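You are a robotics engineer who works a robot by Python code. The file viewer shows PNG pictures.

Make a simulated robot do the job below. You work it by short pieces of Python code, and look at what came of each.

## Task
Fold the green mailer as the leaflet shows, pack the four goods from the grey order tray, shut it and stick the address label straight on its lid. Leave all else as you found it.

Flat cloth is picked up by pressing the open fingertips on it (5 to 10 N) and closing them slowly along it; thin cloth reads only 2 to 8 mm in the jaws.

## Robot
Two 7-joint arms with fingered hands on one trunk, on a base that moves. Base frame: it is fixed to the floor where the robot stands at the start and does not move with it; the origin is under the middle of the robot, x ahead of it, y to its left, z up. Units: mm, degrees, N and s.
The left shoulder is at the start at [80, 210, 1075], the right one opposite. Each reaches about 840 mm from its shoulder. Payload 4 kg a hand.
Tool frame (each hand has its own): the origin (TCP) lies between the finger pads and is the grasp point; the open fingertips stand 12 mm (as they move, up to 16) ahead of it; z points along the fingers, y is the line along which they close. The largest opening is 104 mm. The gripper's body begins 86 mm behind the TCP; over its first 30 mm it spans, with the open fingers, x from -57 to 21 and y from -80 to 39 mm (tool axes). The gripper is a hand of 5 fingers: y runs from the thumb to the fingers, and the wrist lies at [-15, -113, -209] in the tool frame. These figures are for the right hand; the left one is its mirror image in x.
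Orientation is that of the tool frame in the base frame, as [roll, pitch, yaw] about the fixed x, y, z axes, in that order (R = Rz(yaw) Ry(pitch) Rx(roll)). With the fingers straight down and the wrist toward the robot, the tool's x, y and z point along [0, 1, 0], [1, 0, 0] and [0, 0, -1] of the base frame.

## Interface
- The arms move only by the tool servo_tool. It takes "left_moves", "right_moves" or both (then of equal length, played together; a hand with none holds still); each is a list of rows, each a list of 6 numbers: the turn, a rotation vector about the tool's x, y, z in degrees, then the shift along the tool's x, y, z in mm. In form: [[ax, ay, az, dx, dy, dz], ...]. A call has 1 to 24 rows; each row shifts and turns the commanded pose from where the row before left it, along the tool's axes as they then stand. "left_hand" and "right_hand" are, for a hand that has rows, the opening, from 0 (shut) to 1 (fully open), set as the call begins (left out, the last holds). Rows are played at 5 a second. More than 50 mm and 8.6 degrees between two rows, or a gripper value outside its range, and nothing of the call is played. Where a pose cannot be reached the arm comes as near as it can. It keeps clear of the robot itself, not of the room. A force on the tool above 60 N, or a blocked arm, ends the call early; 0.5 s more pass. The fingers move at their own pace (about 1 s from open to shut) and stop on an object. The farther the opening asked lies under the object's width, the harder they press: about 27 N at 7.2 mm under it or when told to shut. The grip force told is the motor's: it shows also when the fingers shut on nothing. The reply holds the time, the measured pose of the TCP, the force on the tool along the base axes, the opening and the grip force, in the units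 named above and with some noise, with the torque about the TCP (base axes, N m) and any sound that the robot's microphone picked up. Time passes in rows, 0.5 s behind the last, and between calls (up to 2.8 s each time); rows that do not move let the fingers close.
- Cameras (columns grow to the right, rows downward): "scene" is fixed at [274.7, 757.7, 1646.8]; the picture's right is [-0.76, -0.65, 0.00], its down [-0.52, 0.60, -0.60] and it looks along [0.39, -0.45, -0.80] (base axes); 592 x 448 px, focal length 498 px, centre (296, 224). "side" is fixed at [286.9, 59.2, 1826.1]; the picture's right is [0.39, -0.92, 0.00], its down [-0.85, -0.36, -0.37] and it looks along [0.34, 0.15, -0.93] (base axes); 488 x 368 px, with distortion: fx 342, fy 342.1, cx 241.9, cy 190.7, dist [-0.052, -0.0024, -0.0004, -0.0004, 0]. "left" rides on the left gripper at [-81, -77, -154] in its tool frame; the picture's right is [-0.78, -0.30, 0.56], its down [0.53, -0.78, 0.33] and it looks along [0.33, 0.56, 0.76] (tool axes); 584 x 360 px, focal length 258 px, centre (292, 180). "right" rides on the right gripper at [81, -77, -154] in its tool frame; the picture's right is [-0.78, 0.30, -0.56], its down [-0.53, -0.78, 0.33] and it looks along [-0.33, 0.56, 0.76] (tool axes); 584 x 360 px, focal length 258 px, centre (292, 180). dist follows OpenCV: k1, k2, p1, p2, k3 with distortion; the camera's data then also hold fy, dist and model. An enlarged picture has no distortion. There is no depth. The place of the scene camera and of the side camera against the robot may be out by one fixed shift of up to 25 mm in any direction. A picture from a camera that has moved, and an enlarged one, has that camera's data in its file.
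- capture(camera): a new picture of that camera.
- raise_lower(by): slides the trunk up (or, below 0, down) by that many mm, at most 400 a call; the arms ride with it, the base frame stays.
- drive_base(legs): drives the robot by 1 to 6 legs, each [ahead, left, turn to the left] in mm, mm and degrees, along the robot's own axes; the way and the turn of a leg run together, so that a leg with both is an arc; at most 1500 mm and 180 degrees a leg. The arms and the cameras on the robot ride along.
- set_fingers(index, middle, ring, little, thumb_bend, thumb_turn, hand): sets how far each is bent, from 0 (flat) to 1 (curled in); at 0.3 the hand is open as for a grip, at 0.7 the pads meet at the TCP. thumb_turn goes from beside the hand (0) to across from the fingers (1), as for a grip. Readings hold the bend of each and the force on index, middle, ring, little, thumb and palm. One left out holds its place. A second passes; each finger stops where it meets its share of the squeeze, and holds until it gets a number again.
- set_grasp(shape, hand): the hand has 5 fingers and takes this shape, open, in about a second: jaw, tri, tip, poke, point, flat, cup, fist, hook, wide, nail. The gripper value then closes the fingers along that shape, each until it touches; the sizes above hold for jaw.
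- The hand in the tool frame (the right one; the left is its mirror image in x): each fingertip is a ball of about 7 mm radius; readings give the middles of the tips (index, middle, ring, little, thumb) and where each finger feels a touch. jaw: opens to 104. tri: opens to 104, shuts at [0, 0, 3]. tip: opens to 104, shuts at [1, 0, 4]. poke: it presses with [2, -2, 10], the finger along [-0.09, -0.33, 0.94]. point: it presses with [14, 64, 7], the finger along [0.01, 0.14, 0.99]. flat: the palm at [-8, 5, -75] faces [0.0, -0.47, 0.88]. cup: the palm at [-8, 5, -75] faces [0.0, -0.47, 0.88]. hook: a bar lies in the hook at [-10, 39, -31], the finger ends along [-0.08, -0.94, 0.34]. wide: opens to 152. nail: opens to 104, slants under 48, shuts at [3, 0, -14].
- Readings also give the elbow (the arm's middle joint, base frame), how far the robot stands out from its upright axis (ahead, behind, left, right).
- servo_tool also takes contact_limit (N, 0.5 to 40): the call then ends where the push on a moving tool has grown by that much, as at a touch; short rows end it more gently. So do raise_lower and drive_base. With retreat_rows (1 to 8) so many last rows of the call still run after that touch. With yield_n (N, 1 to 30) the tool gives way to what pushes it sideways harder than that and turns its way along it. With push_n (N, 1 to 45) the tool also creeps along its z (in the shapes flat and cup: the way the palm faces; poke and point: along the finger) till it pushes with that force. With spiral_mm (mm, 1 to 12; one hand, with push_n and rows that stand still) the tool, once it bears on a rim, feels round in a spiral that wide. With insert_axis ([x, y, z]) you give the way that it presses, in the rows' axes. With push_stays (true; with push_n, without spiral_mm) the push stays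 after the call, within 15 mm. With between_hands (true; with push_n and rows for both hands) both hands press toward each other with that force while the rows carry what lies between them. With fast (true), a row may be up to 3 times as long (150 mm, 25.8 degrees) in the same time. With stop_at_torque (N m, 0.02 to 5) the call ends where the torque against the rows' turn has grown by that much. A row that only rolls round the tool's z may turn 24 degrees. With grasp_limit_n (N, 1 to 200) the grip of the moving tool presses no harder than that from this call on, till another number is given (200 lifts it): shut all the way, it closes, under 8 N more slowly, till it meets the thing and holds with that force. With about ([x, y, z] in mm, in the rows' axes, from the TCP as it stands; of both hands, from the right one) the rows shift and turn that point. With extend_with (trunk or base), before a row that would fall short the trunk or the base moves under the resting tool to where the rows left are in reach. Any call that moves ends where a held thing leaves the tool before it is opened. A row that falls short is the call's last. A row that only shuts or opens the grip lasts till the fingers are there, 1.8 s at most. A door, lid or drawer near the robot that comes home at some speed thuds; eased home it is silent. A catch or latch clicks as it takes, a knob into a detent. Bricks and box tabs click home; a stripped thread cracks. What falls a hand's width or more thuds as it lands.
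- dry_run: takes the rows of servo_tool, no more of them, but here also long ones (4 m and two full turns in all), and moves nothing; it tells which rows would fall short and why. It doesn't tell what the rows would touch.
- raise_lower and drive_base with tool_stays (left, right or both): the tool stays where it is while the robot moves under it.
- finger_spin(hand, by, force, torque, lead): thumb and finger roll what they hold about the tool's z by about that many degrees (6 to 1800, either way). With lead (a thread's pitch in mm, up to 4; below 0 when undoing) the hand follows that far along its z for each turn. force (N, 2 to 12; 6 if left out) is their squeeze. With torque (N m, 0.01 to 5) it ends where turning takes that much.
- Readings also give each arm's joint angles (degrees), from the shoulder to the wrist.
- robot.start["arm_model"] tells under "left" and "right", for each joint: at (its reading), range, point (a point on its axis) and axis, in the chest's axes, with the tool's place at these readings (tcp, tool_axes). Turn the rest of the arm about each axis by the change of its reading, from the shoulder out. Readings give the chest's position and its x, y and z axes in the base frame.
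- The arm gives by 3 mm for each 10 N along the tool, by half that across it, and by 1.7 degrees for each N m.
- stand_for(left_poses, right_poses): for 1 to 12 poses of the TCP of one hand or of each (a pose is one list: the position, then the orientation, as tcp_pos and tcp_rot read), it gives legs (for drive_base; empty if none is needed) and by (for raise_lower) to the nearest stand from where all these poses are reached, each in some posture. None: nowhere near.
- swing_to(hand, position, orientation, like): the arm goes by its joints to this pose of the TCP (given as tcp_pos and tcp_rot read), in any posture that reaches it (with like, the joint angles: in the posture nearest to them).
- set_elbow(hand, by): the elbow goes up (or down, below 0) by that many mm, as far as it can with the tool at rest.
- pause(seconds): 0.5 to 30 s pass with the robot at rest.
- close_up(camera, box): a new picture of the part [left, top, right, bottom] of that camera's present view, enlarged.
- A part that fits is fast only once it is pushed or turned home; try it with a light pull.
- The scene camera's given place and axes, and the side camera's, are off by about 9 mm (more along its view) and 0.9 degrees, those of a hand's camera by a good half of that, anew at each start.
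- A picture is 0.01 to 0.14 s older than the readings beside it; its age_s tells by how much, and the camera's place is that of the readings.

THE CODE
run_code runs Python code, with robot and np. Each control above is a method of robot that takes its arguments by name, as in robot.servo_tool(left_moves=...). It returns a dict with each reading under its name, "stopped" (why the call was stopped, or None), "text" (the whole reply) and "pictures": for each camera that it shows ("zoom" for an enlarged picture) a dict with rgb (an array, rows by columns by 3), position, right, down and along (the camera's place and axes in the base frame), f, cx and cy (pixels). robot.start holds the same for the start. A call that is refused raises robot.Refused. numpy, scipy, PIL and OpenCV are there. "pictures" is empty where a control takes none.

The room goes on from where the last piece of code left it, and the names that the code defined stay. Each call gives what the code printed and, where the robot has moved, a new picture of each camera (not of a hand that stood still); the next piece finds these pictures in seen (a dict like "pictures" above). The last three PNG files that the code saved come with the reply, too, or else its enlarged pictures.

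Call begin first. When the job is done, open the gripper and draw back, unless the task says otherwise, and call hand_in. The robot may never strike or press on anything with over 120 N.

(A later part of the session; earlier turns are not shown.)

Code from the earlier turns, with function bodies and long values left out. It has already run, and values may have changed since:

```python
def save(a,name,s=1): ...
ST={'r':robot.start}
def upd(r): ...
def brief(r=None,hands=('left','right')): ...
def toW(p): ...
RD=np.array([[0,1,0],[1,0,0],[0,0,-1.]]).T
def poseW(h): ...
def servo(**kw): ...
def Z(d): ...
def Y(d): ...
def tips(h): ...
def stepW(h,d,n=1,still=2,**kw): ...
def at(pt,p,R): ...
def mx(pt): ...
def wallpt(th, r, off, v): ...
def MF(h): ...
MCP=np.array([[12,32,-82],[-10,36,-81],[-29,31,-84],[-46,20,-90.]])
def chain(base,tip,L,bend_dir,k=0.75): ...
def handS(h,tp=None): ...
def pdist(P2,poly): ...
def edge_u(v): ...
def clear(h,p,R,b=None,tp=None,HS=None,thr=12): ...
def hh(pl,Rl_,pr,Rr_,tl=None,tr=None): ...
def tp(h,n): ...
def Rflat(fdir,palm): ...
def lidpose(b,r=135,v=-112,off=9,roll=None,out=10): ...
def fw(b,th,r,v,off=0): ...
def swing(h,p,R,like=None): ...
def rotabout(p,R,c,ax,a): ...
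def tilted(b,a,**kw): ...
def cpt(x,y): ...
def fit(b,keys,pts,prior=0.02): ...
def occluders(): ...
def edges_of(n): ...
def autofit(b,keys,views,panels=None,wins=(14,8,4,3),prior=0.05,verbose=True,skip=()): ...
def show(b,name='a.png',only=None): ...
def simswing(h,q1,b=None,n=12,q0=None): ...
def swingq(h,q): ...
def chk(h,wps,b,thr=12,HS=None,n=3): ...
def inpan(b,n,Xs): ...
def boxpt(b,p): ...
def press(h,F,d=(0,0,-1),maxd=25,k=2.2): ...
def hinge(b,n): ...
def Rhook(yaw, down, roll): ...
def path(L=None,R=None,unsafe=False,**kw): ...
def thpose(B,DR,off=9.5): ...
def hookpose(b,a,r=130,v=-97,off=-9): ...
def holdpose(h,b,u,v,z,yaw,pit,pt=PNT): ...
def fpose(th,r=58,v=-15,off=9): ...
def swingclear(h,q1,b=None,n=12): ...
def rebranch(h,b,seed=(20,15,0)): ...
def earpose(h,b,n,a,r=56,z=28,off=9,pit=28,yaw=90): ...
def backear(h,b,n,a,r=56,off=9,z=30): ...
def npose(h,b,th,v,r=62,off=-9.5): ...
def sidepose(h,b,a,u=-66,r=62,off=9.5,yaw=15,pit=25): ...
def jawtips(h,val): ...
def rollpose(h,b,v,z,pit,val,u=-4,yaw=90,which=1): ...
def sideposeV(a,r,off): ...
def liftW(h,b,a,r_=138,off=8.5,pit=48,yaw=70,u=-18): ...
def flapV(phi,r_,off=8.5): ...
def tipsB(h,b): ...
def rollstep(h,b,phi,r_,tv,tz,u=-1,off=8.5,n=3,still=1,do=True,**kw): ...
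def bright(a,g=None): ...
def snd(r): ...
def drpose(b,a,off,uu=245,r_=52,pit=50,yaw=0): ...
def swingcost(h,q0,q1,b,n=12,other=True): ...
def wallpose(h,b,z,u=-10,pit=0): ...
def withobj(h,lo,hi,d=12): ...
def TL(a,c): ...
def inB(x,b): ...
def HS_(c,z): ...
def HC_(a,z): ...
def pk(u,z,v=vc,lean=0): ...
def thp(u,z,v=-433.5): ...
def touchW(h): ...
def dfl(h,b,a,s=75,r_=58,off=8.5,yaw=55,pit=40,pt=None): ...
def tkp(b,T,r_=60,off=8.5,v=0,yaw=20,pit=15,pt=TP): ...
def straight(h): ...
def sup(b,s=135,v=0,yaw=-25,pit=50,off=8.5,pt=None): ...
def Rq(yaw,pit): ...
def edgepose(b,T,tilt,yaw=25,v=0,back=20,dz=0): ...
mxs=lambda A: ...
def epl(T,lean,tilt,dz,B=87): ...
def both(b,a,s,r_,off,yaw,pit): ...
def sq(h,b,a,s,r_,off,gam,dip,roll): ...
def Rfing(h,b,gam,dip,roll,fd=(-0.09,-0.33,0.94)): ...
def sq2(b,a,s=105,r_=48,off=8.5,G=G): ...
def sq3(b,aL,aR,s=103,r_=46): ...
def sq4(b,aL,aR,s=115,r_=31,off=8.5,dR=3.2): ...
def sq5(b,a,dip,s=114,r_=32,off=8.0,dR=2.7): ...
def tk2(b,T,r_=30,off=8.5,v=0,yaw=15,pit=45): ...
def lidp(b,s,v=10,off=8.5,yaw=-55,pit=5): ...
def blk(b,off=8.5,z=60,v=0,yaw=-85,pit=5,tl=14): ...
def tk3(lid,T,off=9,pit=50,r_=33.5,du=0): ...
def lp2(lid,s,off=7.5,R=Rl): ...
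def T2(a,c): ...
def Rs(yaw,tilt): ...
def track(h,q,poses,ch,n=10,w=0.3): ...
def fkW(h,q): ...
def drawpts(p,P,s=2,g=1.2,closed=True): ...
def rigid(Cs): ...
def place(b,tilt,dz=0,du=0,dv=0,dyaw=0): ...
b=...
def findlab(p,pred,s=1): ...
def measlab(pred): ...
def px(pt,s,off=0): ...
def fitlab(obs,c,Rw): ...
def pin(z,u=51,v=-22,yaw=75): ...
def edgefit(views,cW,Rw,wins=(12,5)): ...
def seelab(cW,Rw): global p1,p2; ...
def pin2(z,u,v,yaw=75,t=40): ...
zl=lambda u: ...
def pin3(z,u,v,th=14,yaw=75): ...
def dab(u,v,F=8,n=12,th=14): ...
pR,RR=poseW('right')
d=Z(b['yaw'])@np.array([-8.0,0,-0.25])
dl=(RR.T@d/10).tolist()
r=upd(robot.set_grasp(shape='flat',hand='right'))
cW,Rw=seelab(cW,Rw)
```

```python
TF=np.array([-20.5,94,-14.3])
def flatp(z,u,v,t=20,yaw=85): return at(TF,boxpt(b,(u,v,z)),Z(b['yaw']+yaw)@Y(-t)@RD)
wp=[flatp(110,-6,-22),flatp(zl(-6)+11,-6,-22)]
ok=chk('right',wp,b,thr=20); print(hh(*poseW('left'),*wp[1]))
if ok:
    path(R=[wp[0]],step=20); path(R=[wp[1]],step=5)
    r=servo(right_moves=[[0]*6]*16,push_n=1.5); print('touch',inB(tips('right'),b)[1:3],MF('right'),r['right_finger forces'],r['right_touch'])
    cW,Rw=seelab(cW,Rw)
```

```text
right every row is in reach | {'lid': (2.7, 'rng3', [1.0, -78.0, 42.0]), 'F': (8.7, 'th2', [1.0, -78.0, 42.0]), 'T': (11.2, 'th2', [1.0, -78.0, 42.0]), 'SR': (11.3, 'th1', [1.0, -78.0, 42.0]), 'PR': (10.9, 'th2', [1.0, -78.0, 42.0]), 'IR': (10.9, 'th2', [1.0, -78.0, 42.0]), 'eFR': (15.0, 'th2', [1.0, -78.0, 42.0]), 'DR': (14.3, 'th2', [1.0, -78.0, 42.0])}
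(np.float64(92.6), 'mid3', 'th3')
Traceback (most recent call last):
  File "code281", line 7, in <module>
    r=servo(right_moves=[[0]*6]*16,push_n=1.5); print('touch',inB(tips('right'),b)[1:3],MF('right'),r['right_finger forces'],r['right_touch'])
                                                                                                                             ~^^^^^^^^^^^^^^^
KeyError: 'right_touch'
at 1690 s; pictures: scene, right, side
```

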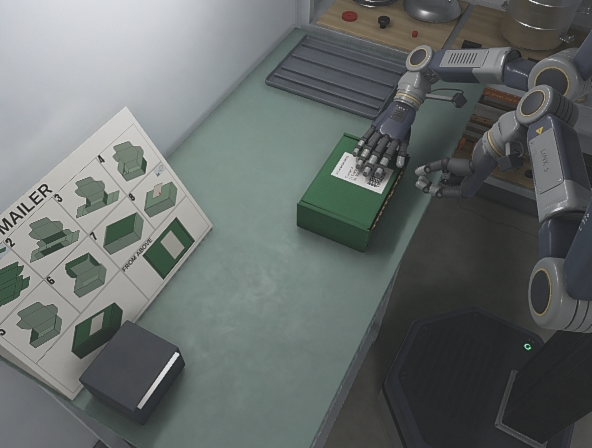

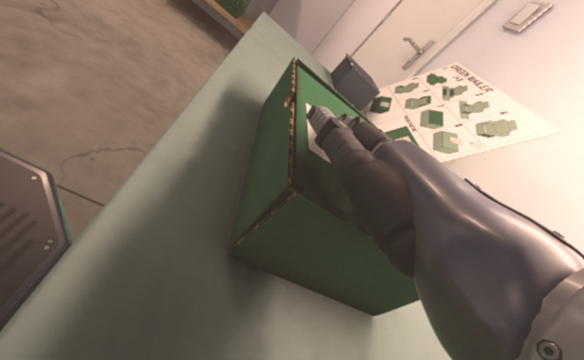

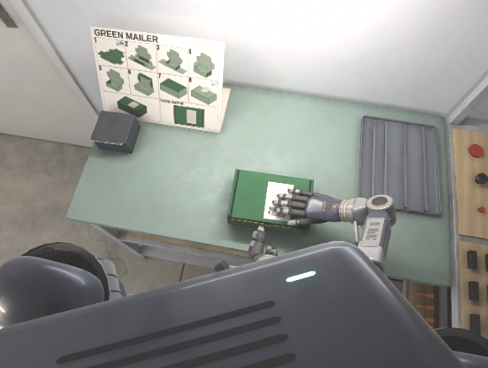

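```python
print(inB(tips('right'),b),MF('right'),r['right_finger forces']); brief(hands=['right'])
cW,Rw=seelab(cW,Rw)
```

```text
[[-39.2 -21.2  89.3]
 [-15.9 -13.1  88.1]
 [  4.7 -25.   88.5]
 [ 25.  -51.4  92.4]
 [-72.4 -63.5  96.4]] [-0.  -0.1 -0. ] [0.0, 0.1, 0.0, 0.1, 0.0, 0.0]
R W [  0.  -78.7  32.9] rot [ 160.1    0.  -171.2] F [ 0.2 -0.5  0.1] w 0.0 ff [0.0, 0.1, 0.0, 0.1, 0.0, 0.0] j [-2, 22, 24, 43, 45, -86, -119]
n 168 med 0.19 rpy(box) [ 0.  -2.1  0.5] 
 [[50.5, 13.8, 78.3], [51.2, -62.2, 78.3], [-62.8, -63.2, 74.0], [-63.4, 12.8, 74.1]]
at 1690 s; pictures: a.png
```

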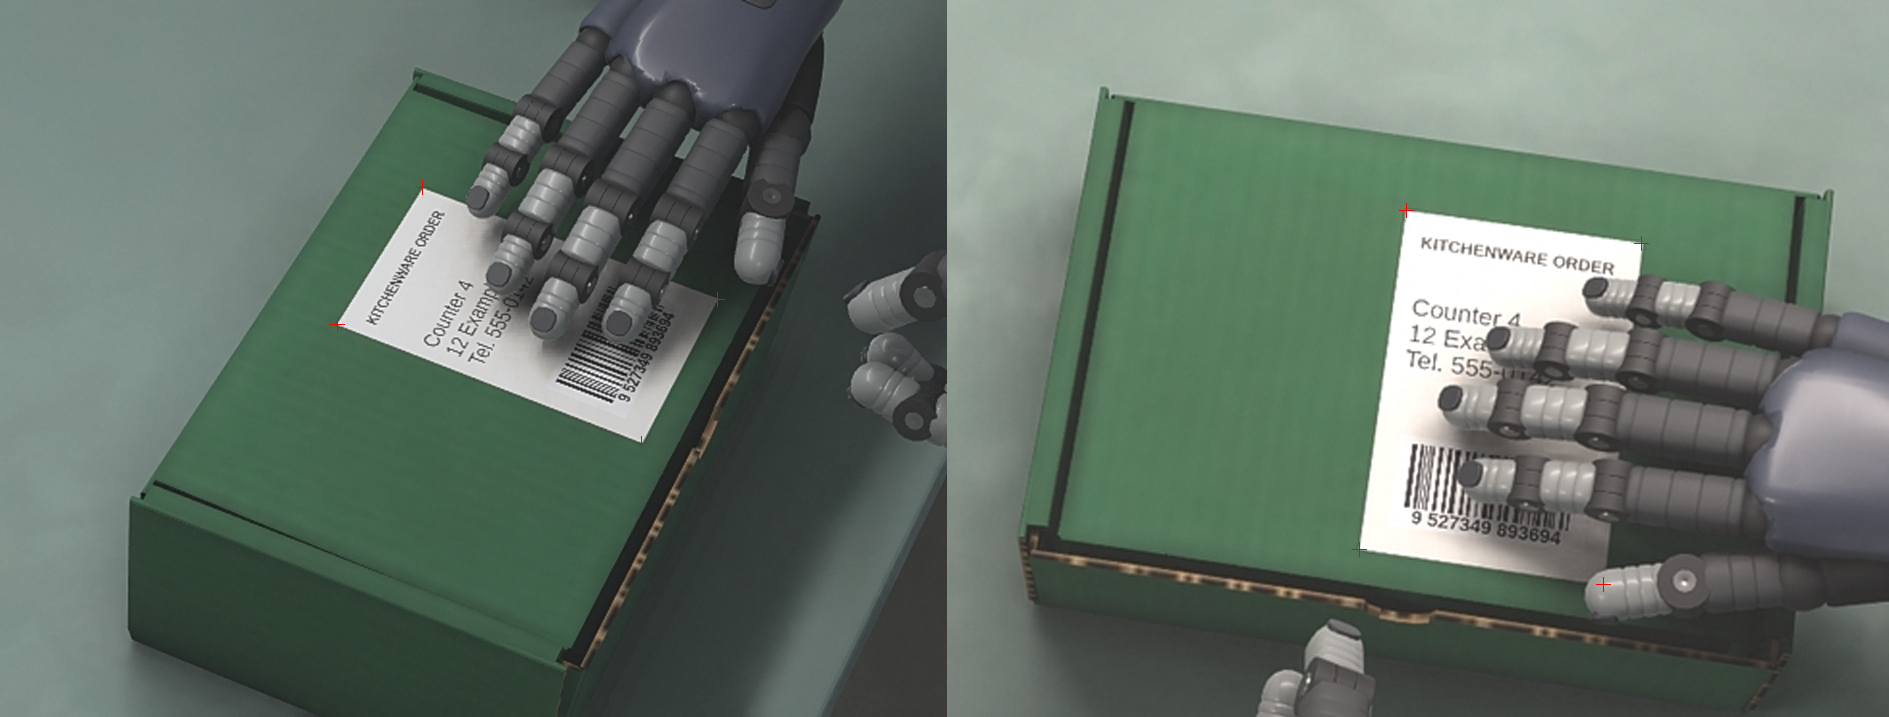

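```python
print(ST['r']['right_fingertips'],ST['r']['right_bend'])
pR,RR=poseW('right'); print(clear('right',pR,RR,b,thr=25))
print(inB(np.array([pR+RR@np.array(x,float) for x in [(-8,5,-75),(8,-24,-102),(-15,-76,-160),(-15,-113,-209)]]),b))
r=upd(robot.pause(seconds=1)); print(ST['r']['right_fingertips'])
```

```text
[[11.8, 96.8, -24.9], [-10.8, 105.9, -20.4], [-32.3, 96.5, -24.2], [-54.8, 74.7, -36.2], [41.2, 56.9, -46.9]] [0.0, 0.0, 0.0, 0.01, 0.32, 0.0]
{'F': (3.9, 'th2'), 'lid': (4.3, 'rng3'), 'T': (5.0, 'th2'), 'eFR': (8.9, 'th2'), 'SR': (4.9, 'th1'), 'PR': (4.8, 'th2'), 'IR': (4.8, 'th2'), 'DR': (8.1, 'th2')}
[[ -28.3 -125.9  105.1]
 [ -47.4 -160.8  120.6]
 [ -30.3 -231.2  157.5]
 [ -34.7 -282.5  191. ]]
[[11.8, 96.8, -24.9], [-10.8, 105.9, -20.4], [-32.3, 96.5, -24.2], [-54.8, 74.7, -36.2], [41.2, 56.9, -46.9]]
at 1691 s; pictures: scene, side
```

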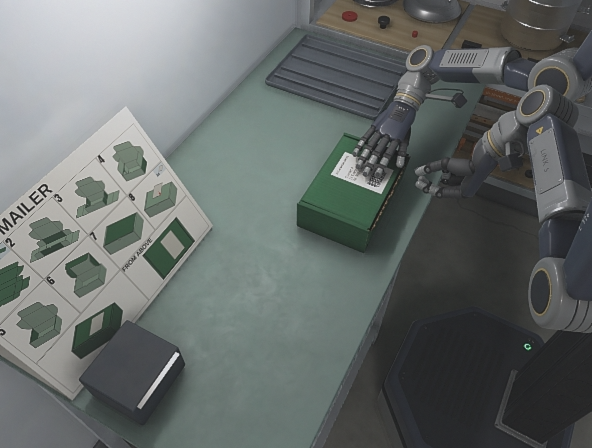

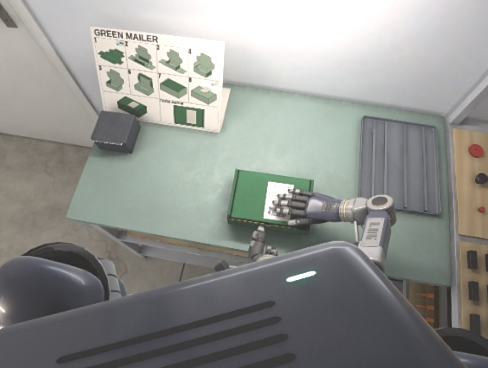

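```python
TF=np.array([-10.8,105.9,-20.4])
wp=[flatp(92,-6,-18,t=10),flatp(zl(-6)+9,-6,-18,t=10)]
ok=chk('right',wp,b,thr=20)
if ok:
    path(R=[wp[0]],step=5,ast=3); path(R=[wp[1]],step=4)
    r=servo(right_moves=[[0]*6]*16,push_n=1.5); print('touch',inB(tips('right'),b),MF('right'),r['right_finger forces'],r.get('right_touch'))
    cW,Rw=seelab(cW,Rw)
```

```text
right every row is in reach | {'F': (10.8, 'th2', [3.0, -83.0, 40.0]), 'lid': (1.3, 'mid3', [10.0, -91.0, 47.0]), 'T': (11.0, 'th2', [3.0, -83.0, 40.0]), 'eFR': (16.1, 'th2', [3.0, -83.0, 40.0]), 'SR': (12.8, 'th1', [3.0, -83.0, 40.0]), 'PR': (12.1, 'th2', [3.0, -83.0, 40.0]), 'IR': (12.1, 'th2', [3.0, -83.0, 40.0]), 'DR': (14.6, 'th2', [3.0, -83.0, 40.0])}
touch [[-30.8 -27.1  82.3]
 [ -7.6 -18.   79.8]
 [ 13.1 -31.2  81.7]
 [ 33.4 -56.7  89.6]
 [-63.9 -67.5  96.5]] [0.  0.2 0.7] [0.1, 1.6, 0.1, 0.1, 0.1, 0.1] [None, [-10.8, 105.9, -15.1], None, None, None]
n 184 med 0.2 rpy(box) [ 0.1 -2.2  0.5] 
 [[50.5, 13.8, 78.4], [51.1, -62.2, 78.2], [-62.8, -63.2, 73.9], [-63.5, 12.8, 74.0]]
at 1696 s; pictures: scene, right, side, a.png
```

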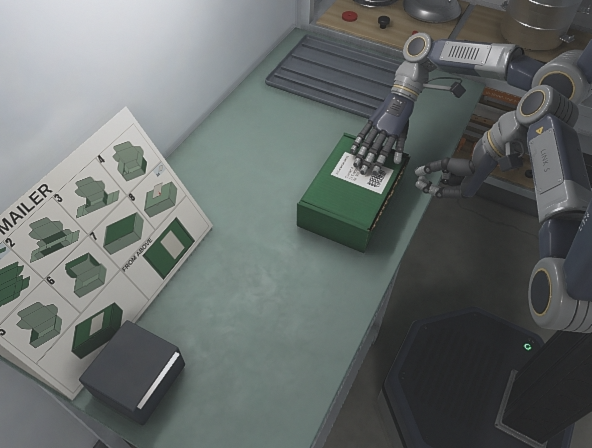

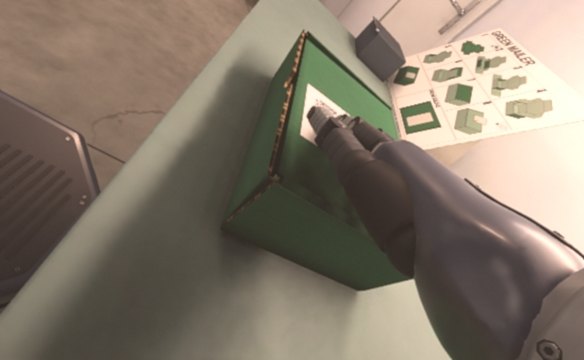

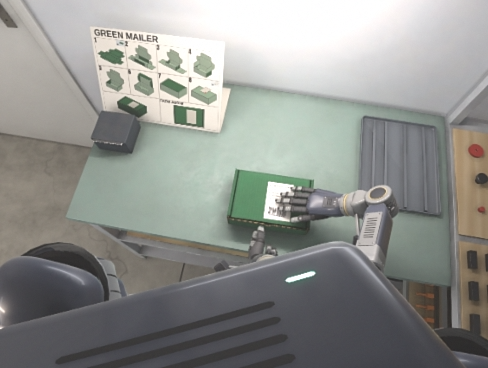

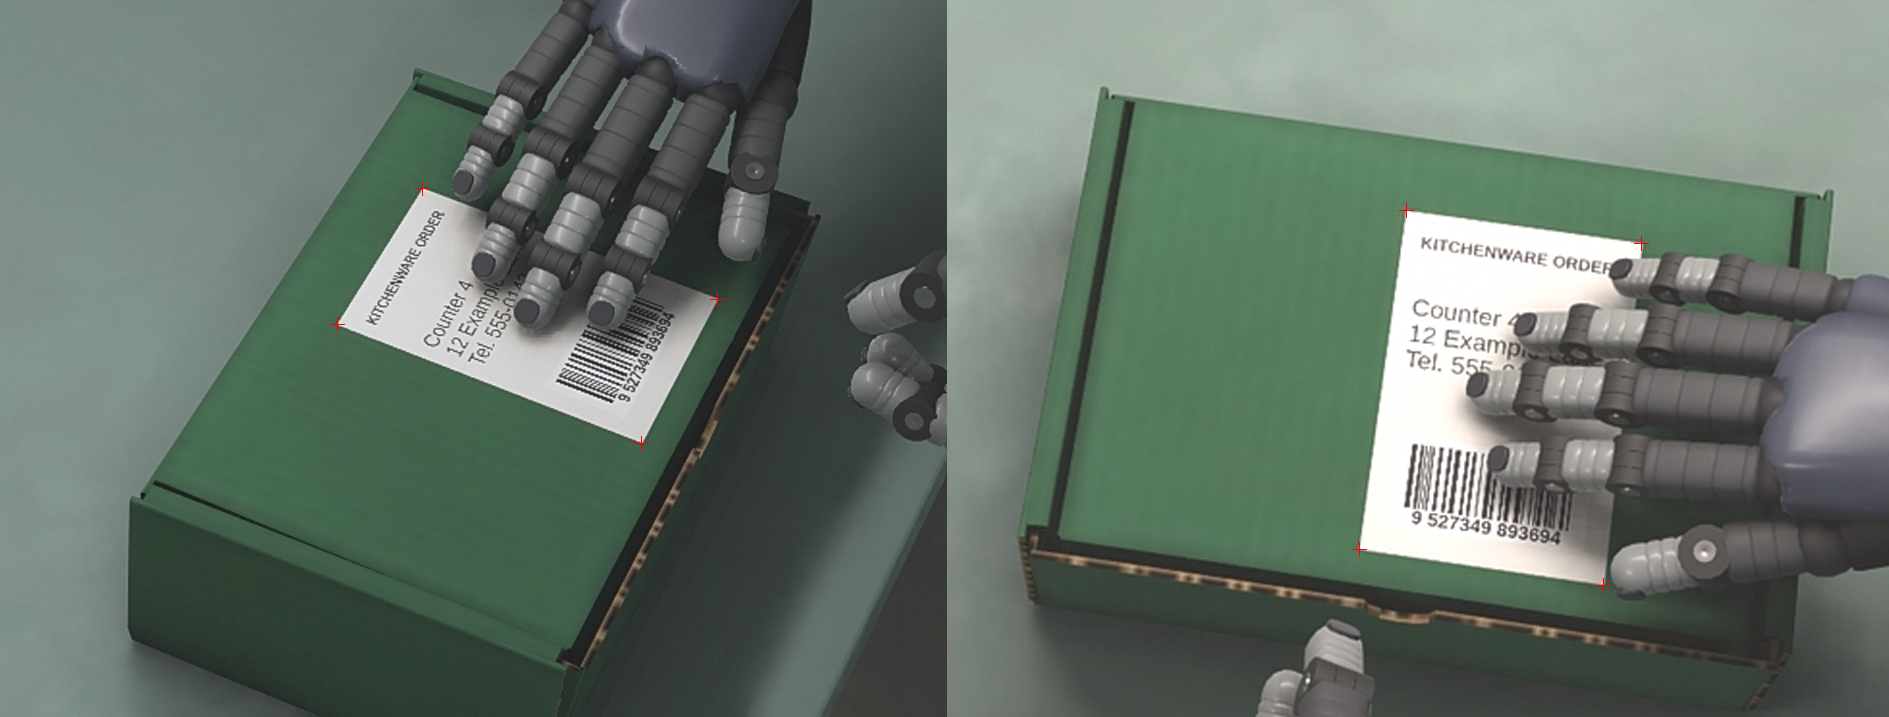

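```python
pR,RR=poseW('right'); d=Z(b['yaw'])@np.array([0,-8.0,0]); dl=(RR.T@d/10).tolist()
r=servo(right_moves=[[0]*6]*2+[[0,0,0,*dl]]*10+[[0]*6]*3,push_n=1.5)
print('rubbed',inB(tips('right'),b)[:3], MF('right'),r['right_finger forces'])
cW,Rw=seelab(cW,Rw)
```

```text
rubbed [[-30.8 -35.   86.1]
 [ -7.2 -27.8  80.2]
 [ 13.1 -39.1  85.6]] [-0.   0.1  1.5] [0.1, 2.7, 0.0, 0.1, 0.1, 0.0]
n 191 med 0.19 rpy(box) [ 0.1 -2.2  0.5] 
 [[50.5, 13.7, 78.4], [51.1, -62.3, 78.3], [-62.8, -63.2, 74.0], [-63.4, 12.8, 74.0]]
at 1700 s; pictures: scene, right, side, a.png
```

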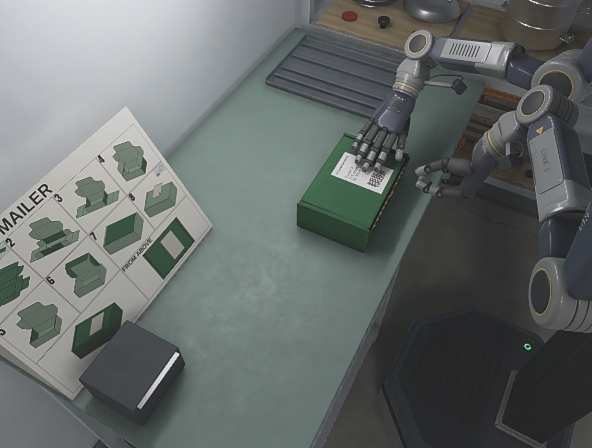

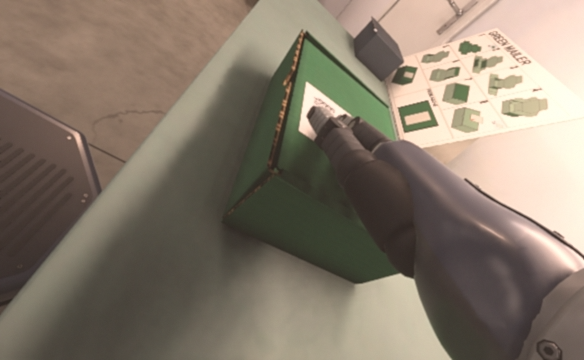

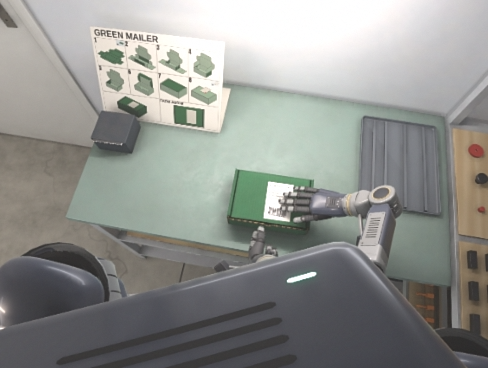

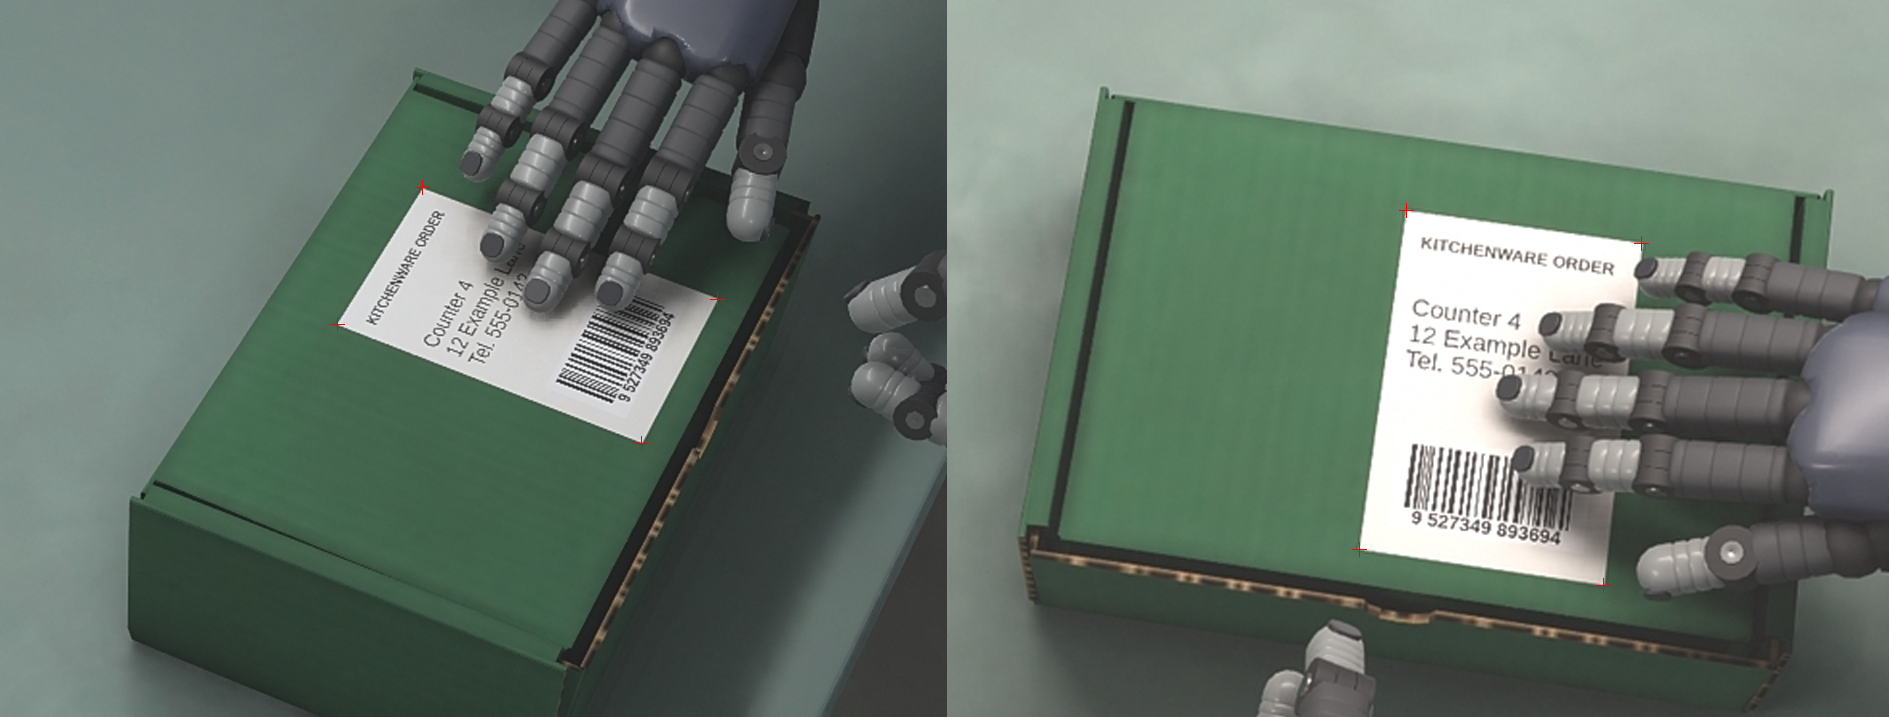

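```python
r=stepW('right',[0,0,10],n=3,still=0)
path(R=[flatp(zl(-6)+7,-6,-12,t=12)],step=4)
f=press('right',17,maxd=18,k=3.0)
r=upd(robot.pause(seconds=2)); print(MF('right'),r['right_finger forces'],inB(tips('right'),b)); brief(hands=['right'])
cW,Rw=seelab(cW,Rw)
```

```text
press right moved 18.7 F [-1.5  2.4 15.7] ff [1.8, 12.4, 1.6, 0.0, 0.0, 0.0]
[-1.3  2.3 16. ] [0.4, 13.5, 2.5, 0.0, 0.1, 0.0] [[-28.  -21.4  79.6]
 [ -5.1 -11.4  77.8]
 [ 16.  -22.9  79.2]
 [ 36.  -49.5  86. ]
 [-61.3 -61.5  90.3]]
R W [ 11.7 -81.3  30.9] rot [ 165.     0.8 -171. ] F [-0.9  2.5 16.4] w 0.1 ff [0.4, 13.5, 2.5, 0.0, 0.1, 0.0] j [-3, 23, 22, 44, 42, -84, -117]
n 181 med 0.19 rpy(box) [-0.  -2.2  0.5] 
 [[50.5, 13.7, 78.3], [51.1, -62.3, 78.3], [-62.8, -63.2, 74.0], [-63.4, 12.8, 74.0]]
at 1713 s; pictures: scene, right, side, a.png
```

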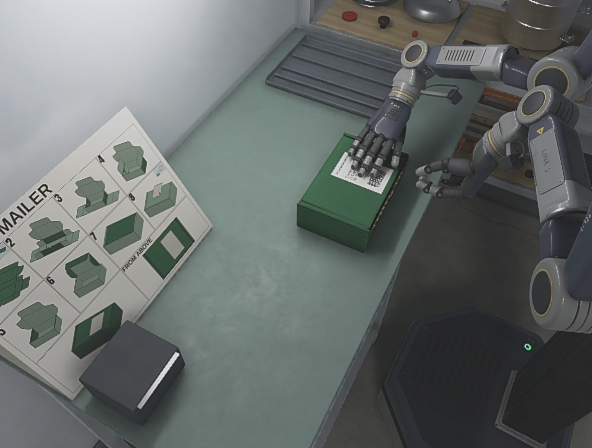

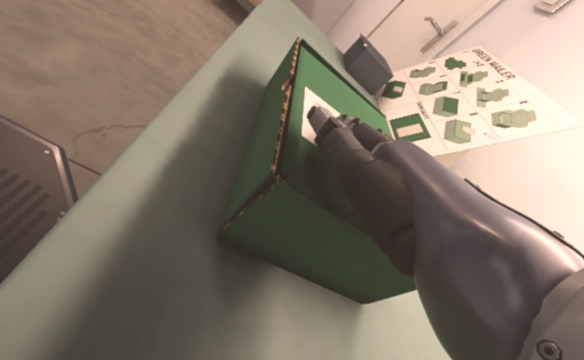

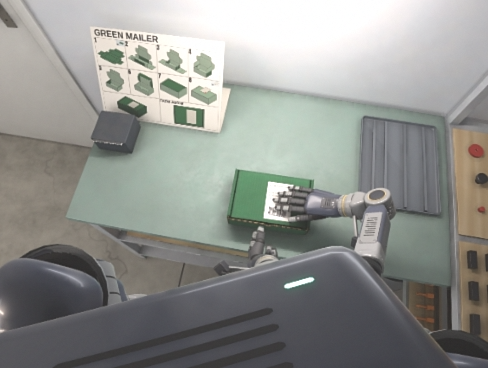

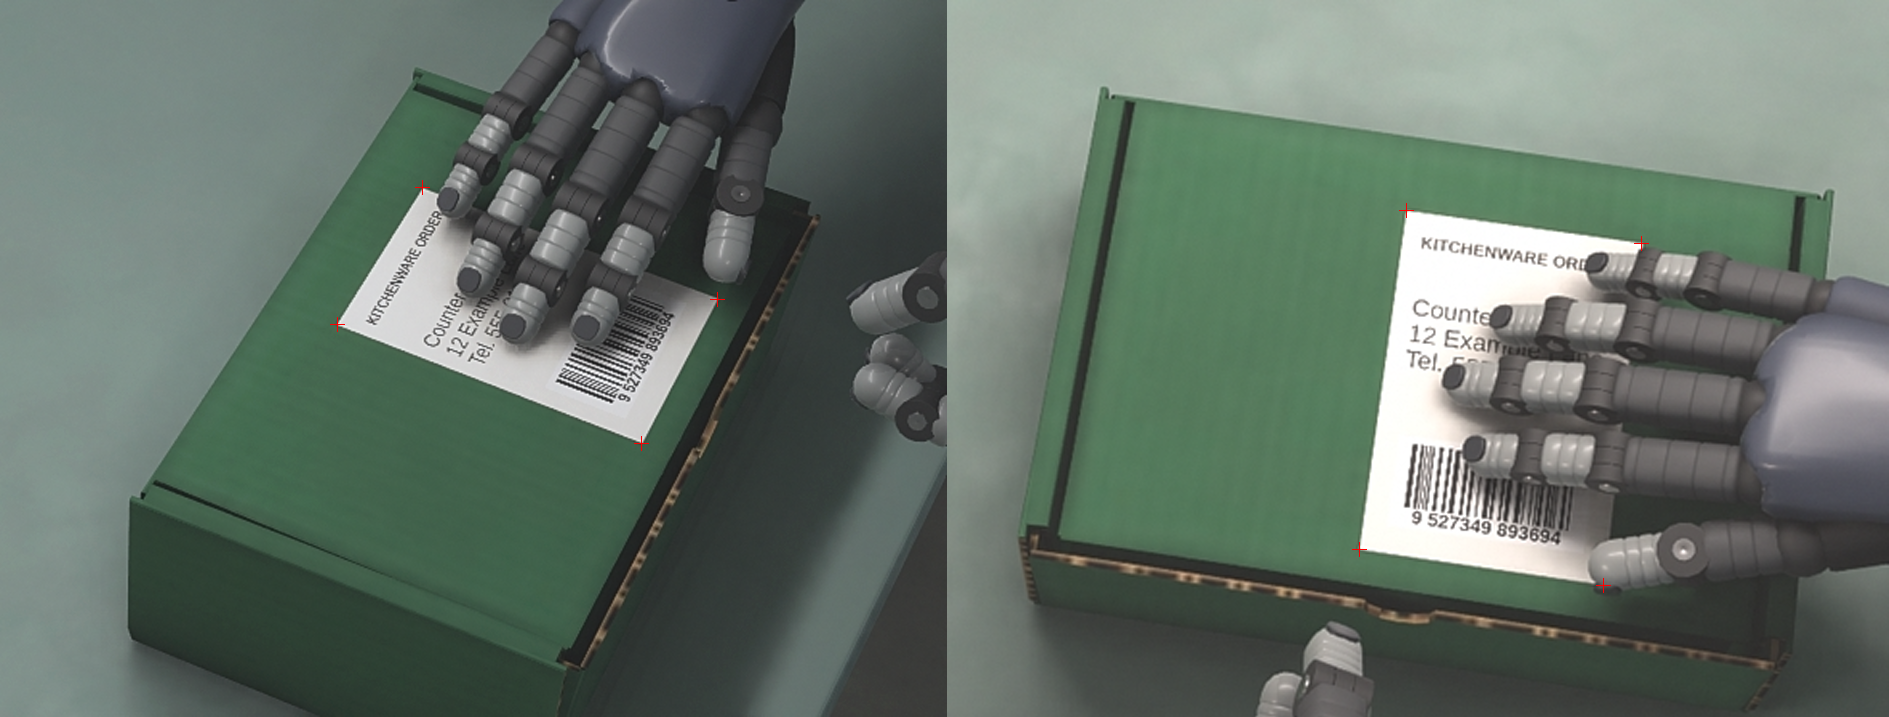

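```python
r=stepW('right',[0,0,25],n=6,still=0)
r=stepW('right',[0,-20,110],n=6,still=1)
brief()
pR,RR=poseW('right'); pL,RL=poseW('left')
wr=[(np.array([-10,-230,260.]),Z(b['yaw']+60)@Y(-25)@RD)]
wl=[(np.array([-120,170,230.]),Z(-20)@RL)]
chk('right',wr,b,thr=40); chk('left',wl,b,thr=40)
for w in ([(np.array([-110,170,200.]),RL)],[(np.array([-100,200,230.]),RL)],[(np.array([-90,200,230.]),Z(-10)@RL)],[(np.array([-100,120,200.]),RL)]): chk('left',w,b,thr=40)
```

```text
L W [-104.4   39.2  162.8] rot [-112.6    7.7  -75.9] F [-0.2  0.7  0.4] w 6.0 ff [0.1, 0.0, 0.1, 0.0, 0.0, 0.1] j [-58, -3, -8, 99, -32, -91, -114]
R W [  10.  -100.9  160.3] rot [ 168.1    0.1 -171.2] F [0.  0.2 0.2] w 0.1 ff [0.1, 0.0, 0.0, 0.1, 0.0, 0.1] j [-4, 20, 21, 74, 42, -102, -96]
right every row is in reach | {}
left every row is in reach | {}
left every row is in reach | {}
left every row is in reach | {}
left every row is in reach | {}
left every row is in reach | {}
at 1717 s; pictures: scene, right, side
```

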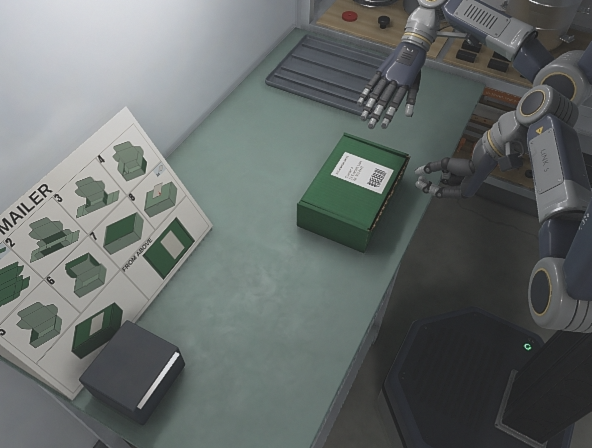

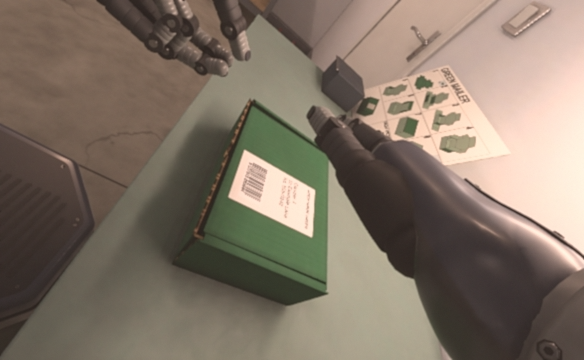

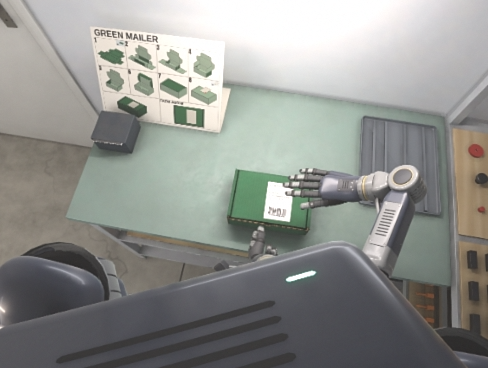

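```python
wr=[(np.array([0,-150,215.]),Z(b['yaw']+72)@Y(-18)@RD),(np.array([-10,-190,250.]),Z(b['yaw']+58)@Y(-22)@RD)]
if chk('right',wr,b,thr=40):
    for w in wr:
        r=path(R=[w],step=15,ast=4); e=toW(np.array(ST['r']['right_elbow'])); print('elbow',e)
        if e[1]<-400 or r['stopped']: break
r=path(L=[(np.array([-110,200,235.]),Z(-10)@RL)],step=15,ast=4); print('left elbow',toW(np.array(ST['r']['left_elbow'])))
upd(robot.set_grasp(shape='jaw',hand='right')); upd(robot.set_grasp(shape='jaw',hand='left'))
r=servo(left_moves=[[0]*6]*5,right_moves=[[0]*6]*5,left_hand=1,right_hand=1)
brief()
r=upd(robot.pause(seconds=8))
cW,Rw=seelab(cW,Rw)
```

```text
right every row is in reach | {}
elbow [-282.7 -181.5  296.1]
elbow [-303.8 -179.9  292.9]
left elbow [-482.9  376.4  355.6]
L W [-109.8  201.6  234.2] rot [-112.5    7.6  -85.8] F [ 0.1  0.2 -1. ] w 98.2 ff [0.0, 0.1, 0.0, 0.0, 0.0, 0.1] j [-51, -36, 12, 133, -17, -76, -145]
R W [  -9.8 -189.4  250.1] rot [157.9  -0.4 162.1] F [-0.2 -0.1 -0.5] w 97.2 ff [0.1, 0.1, 0.1, 0.0, 0.1, 0.0] j [4, 13, 33, 96, 55, -107, -80]
n 227 med 0.2 rpy(box) [-0.2 -2.1  0.5] 
 [[50.5, 13.5, 78.1], [51.2, -62.5, 78.3], [-62.7, -63.4, 74.2], [-63.4, 12.6, 74.0]]
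at 1733 s; pictures: scene, right, left, side, a.png
```

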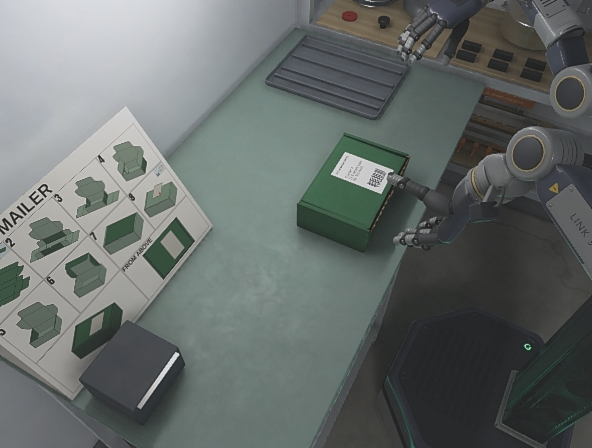

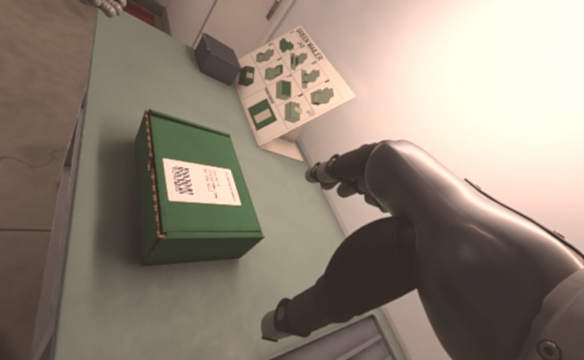

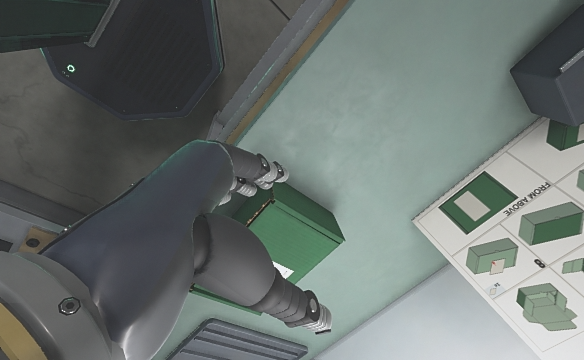

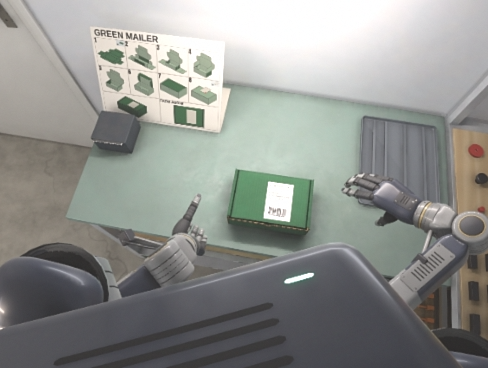

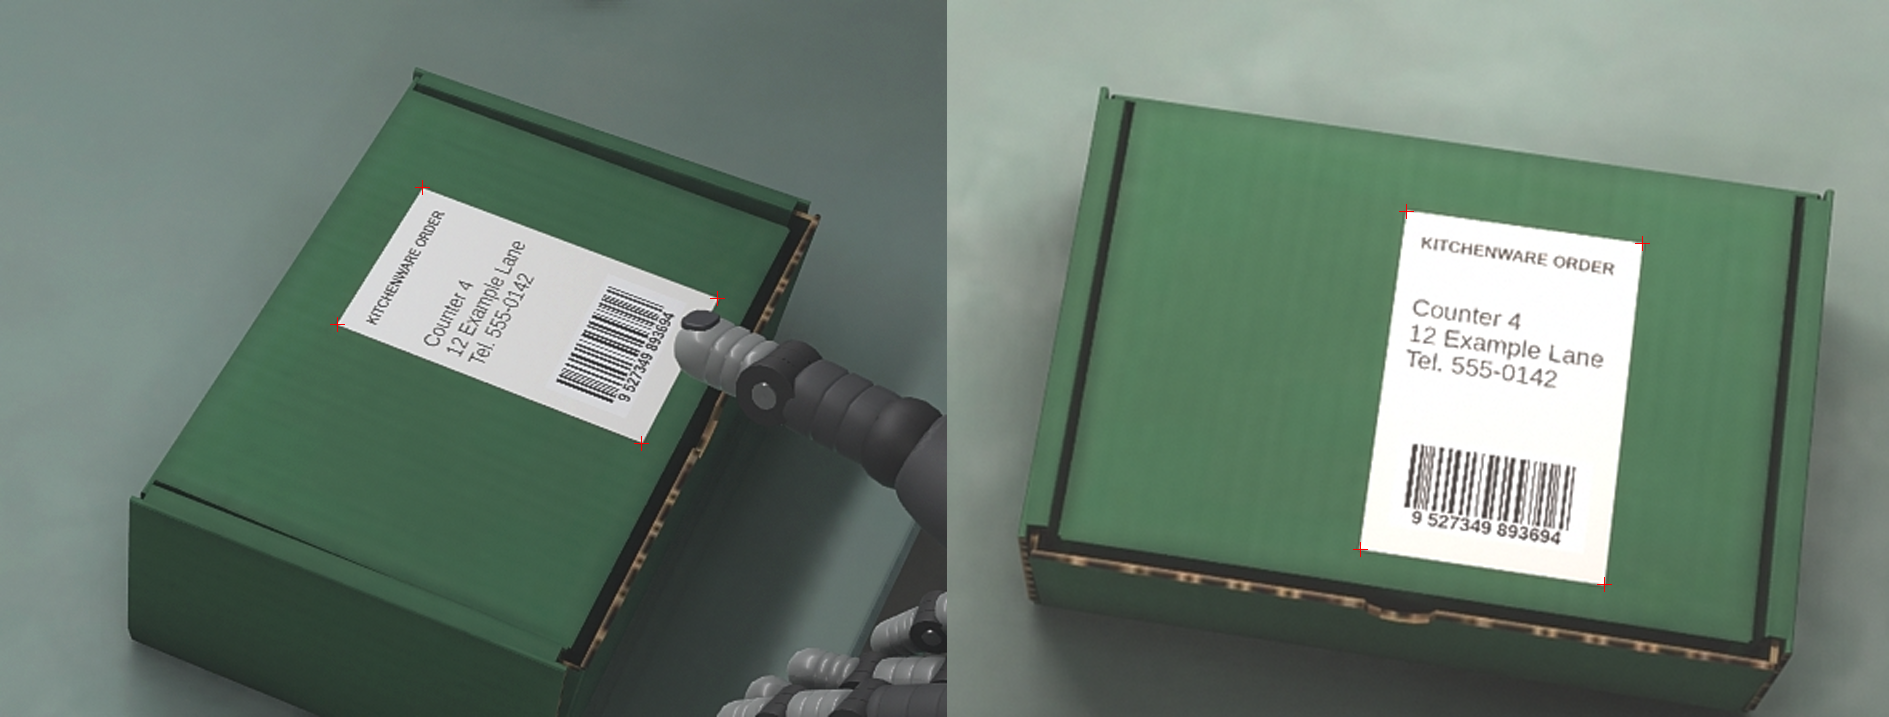

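```python
s0=robot.start['pictures']
now={c:robot.capture(camera=c)['pictures'][c]['rgb'] for c in ('scene','side')}
save(np.hstack([bright(np.array(s0['scene']['rgb']),1.3),bright(np.array(now['scene']),1.3)]),'b.png')
save(np.hstack([np.array(s0['side']['rgb']),np.array(now['side'])]),'c.png')
```

```text
at 1735 s; pictures: b.png, c.png
```

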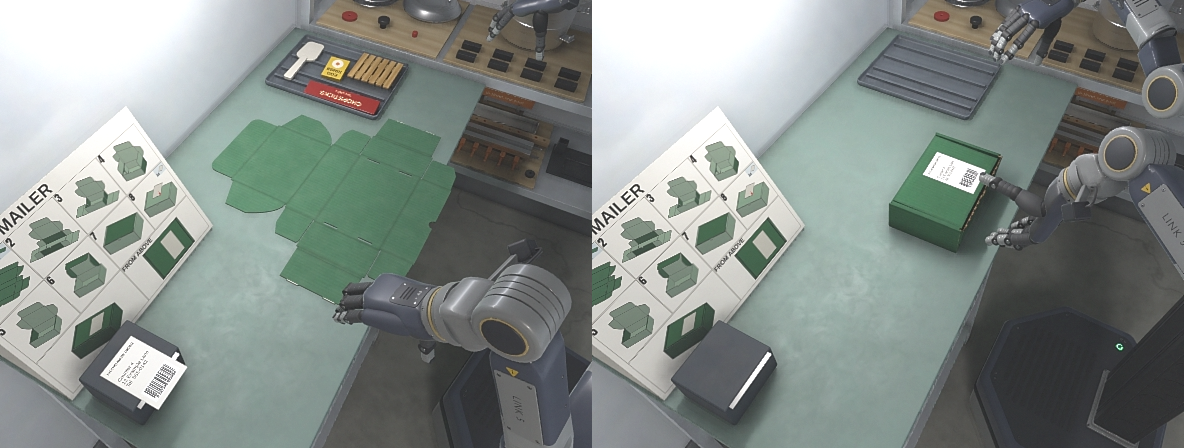

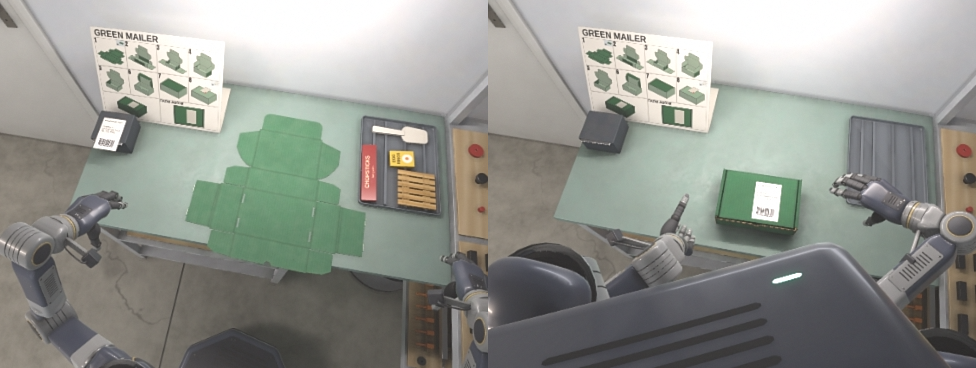

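Request:
hand_in()

```text
Handed in.
```

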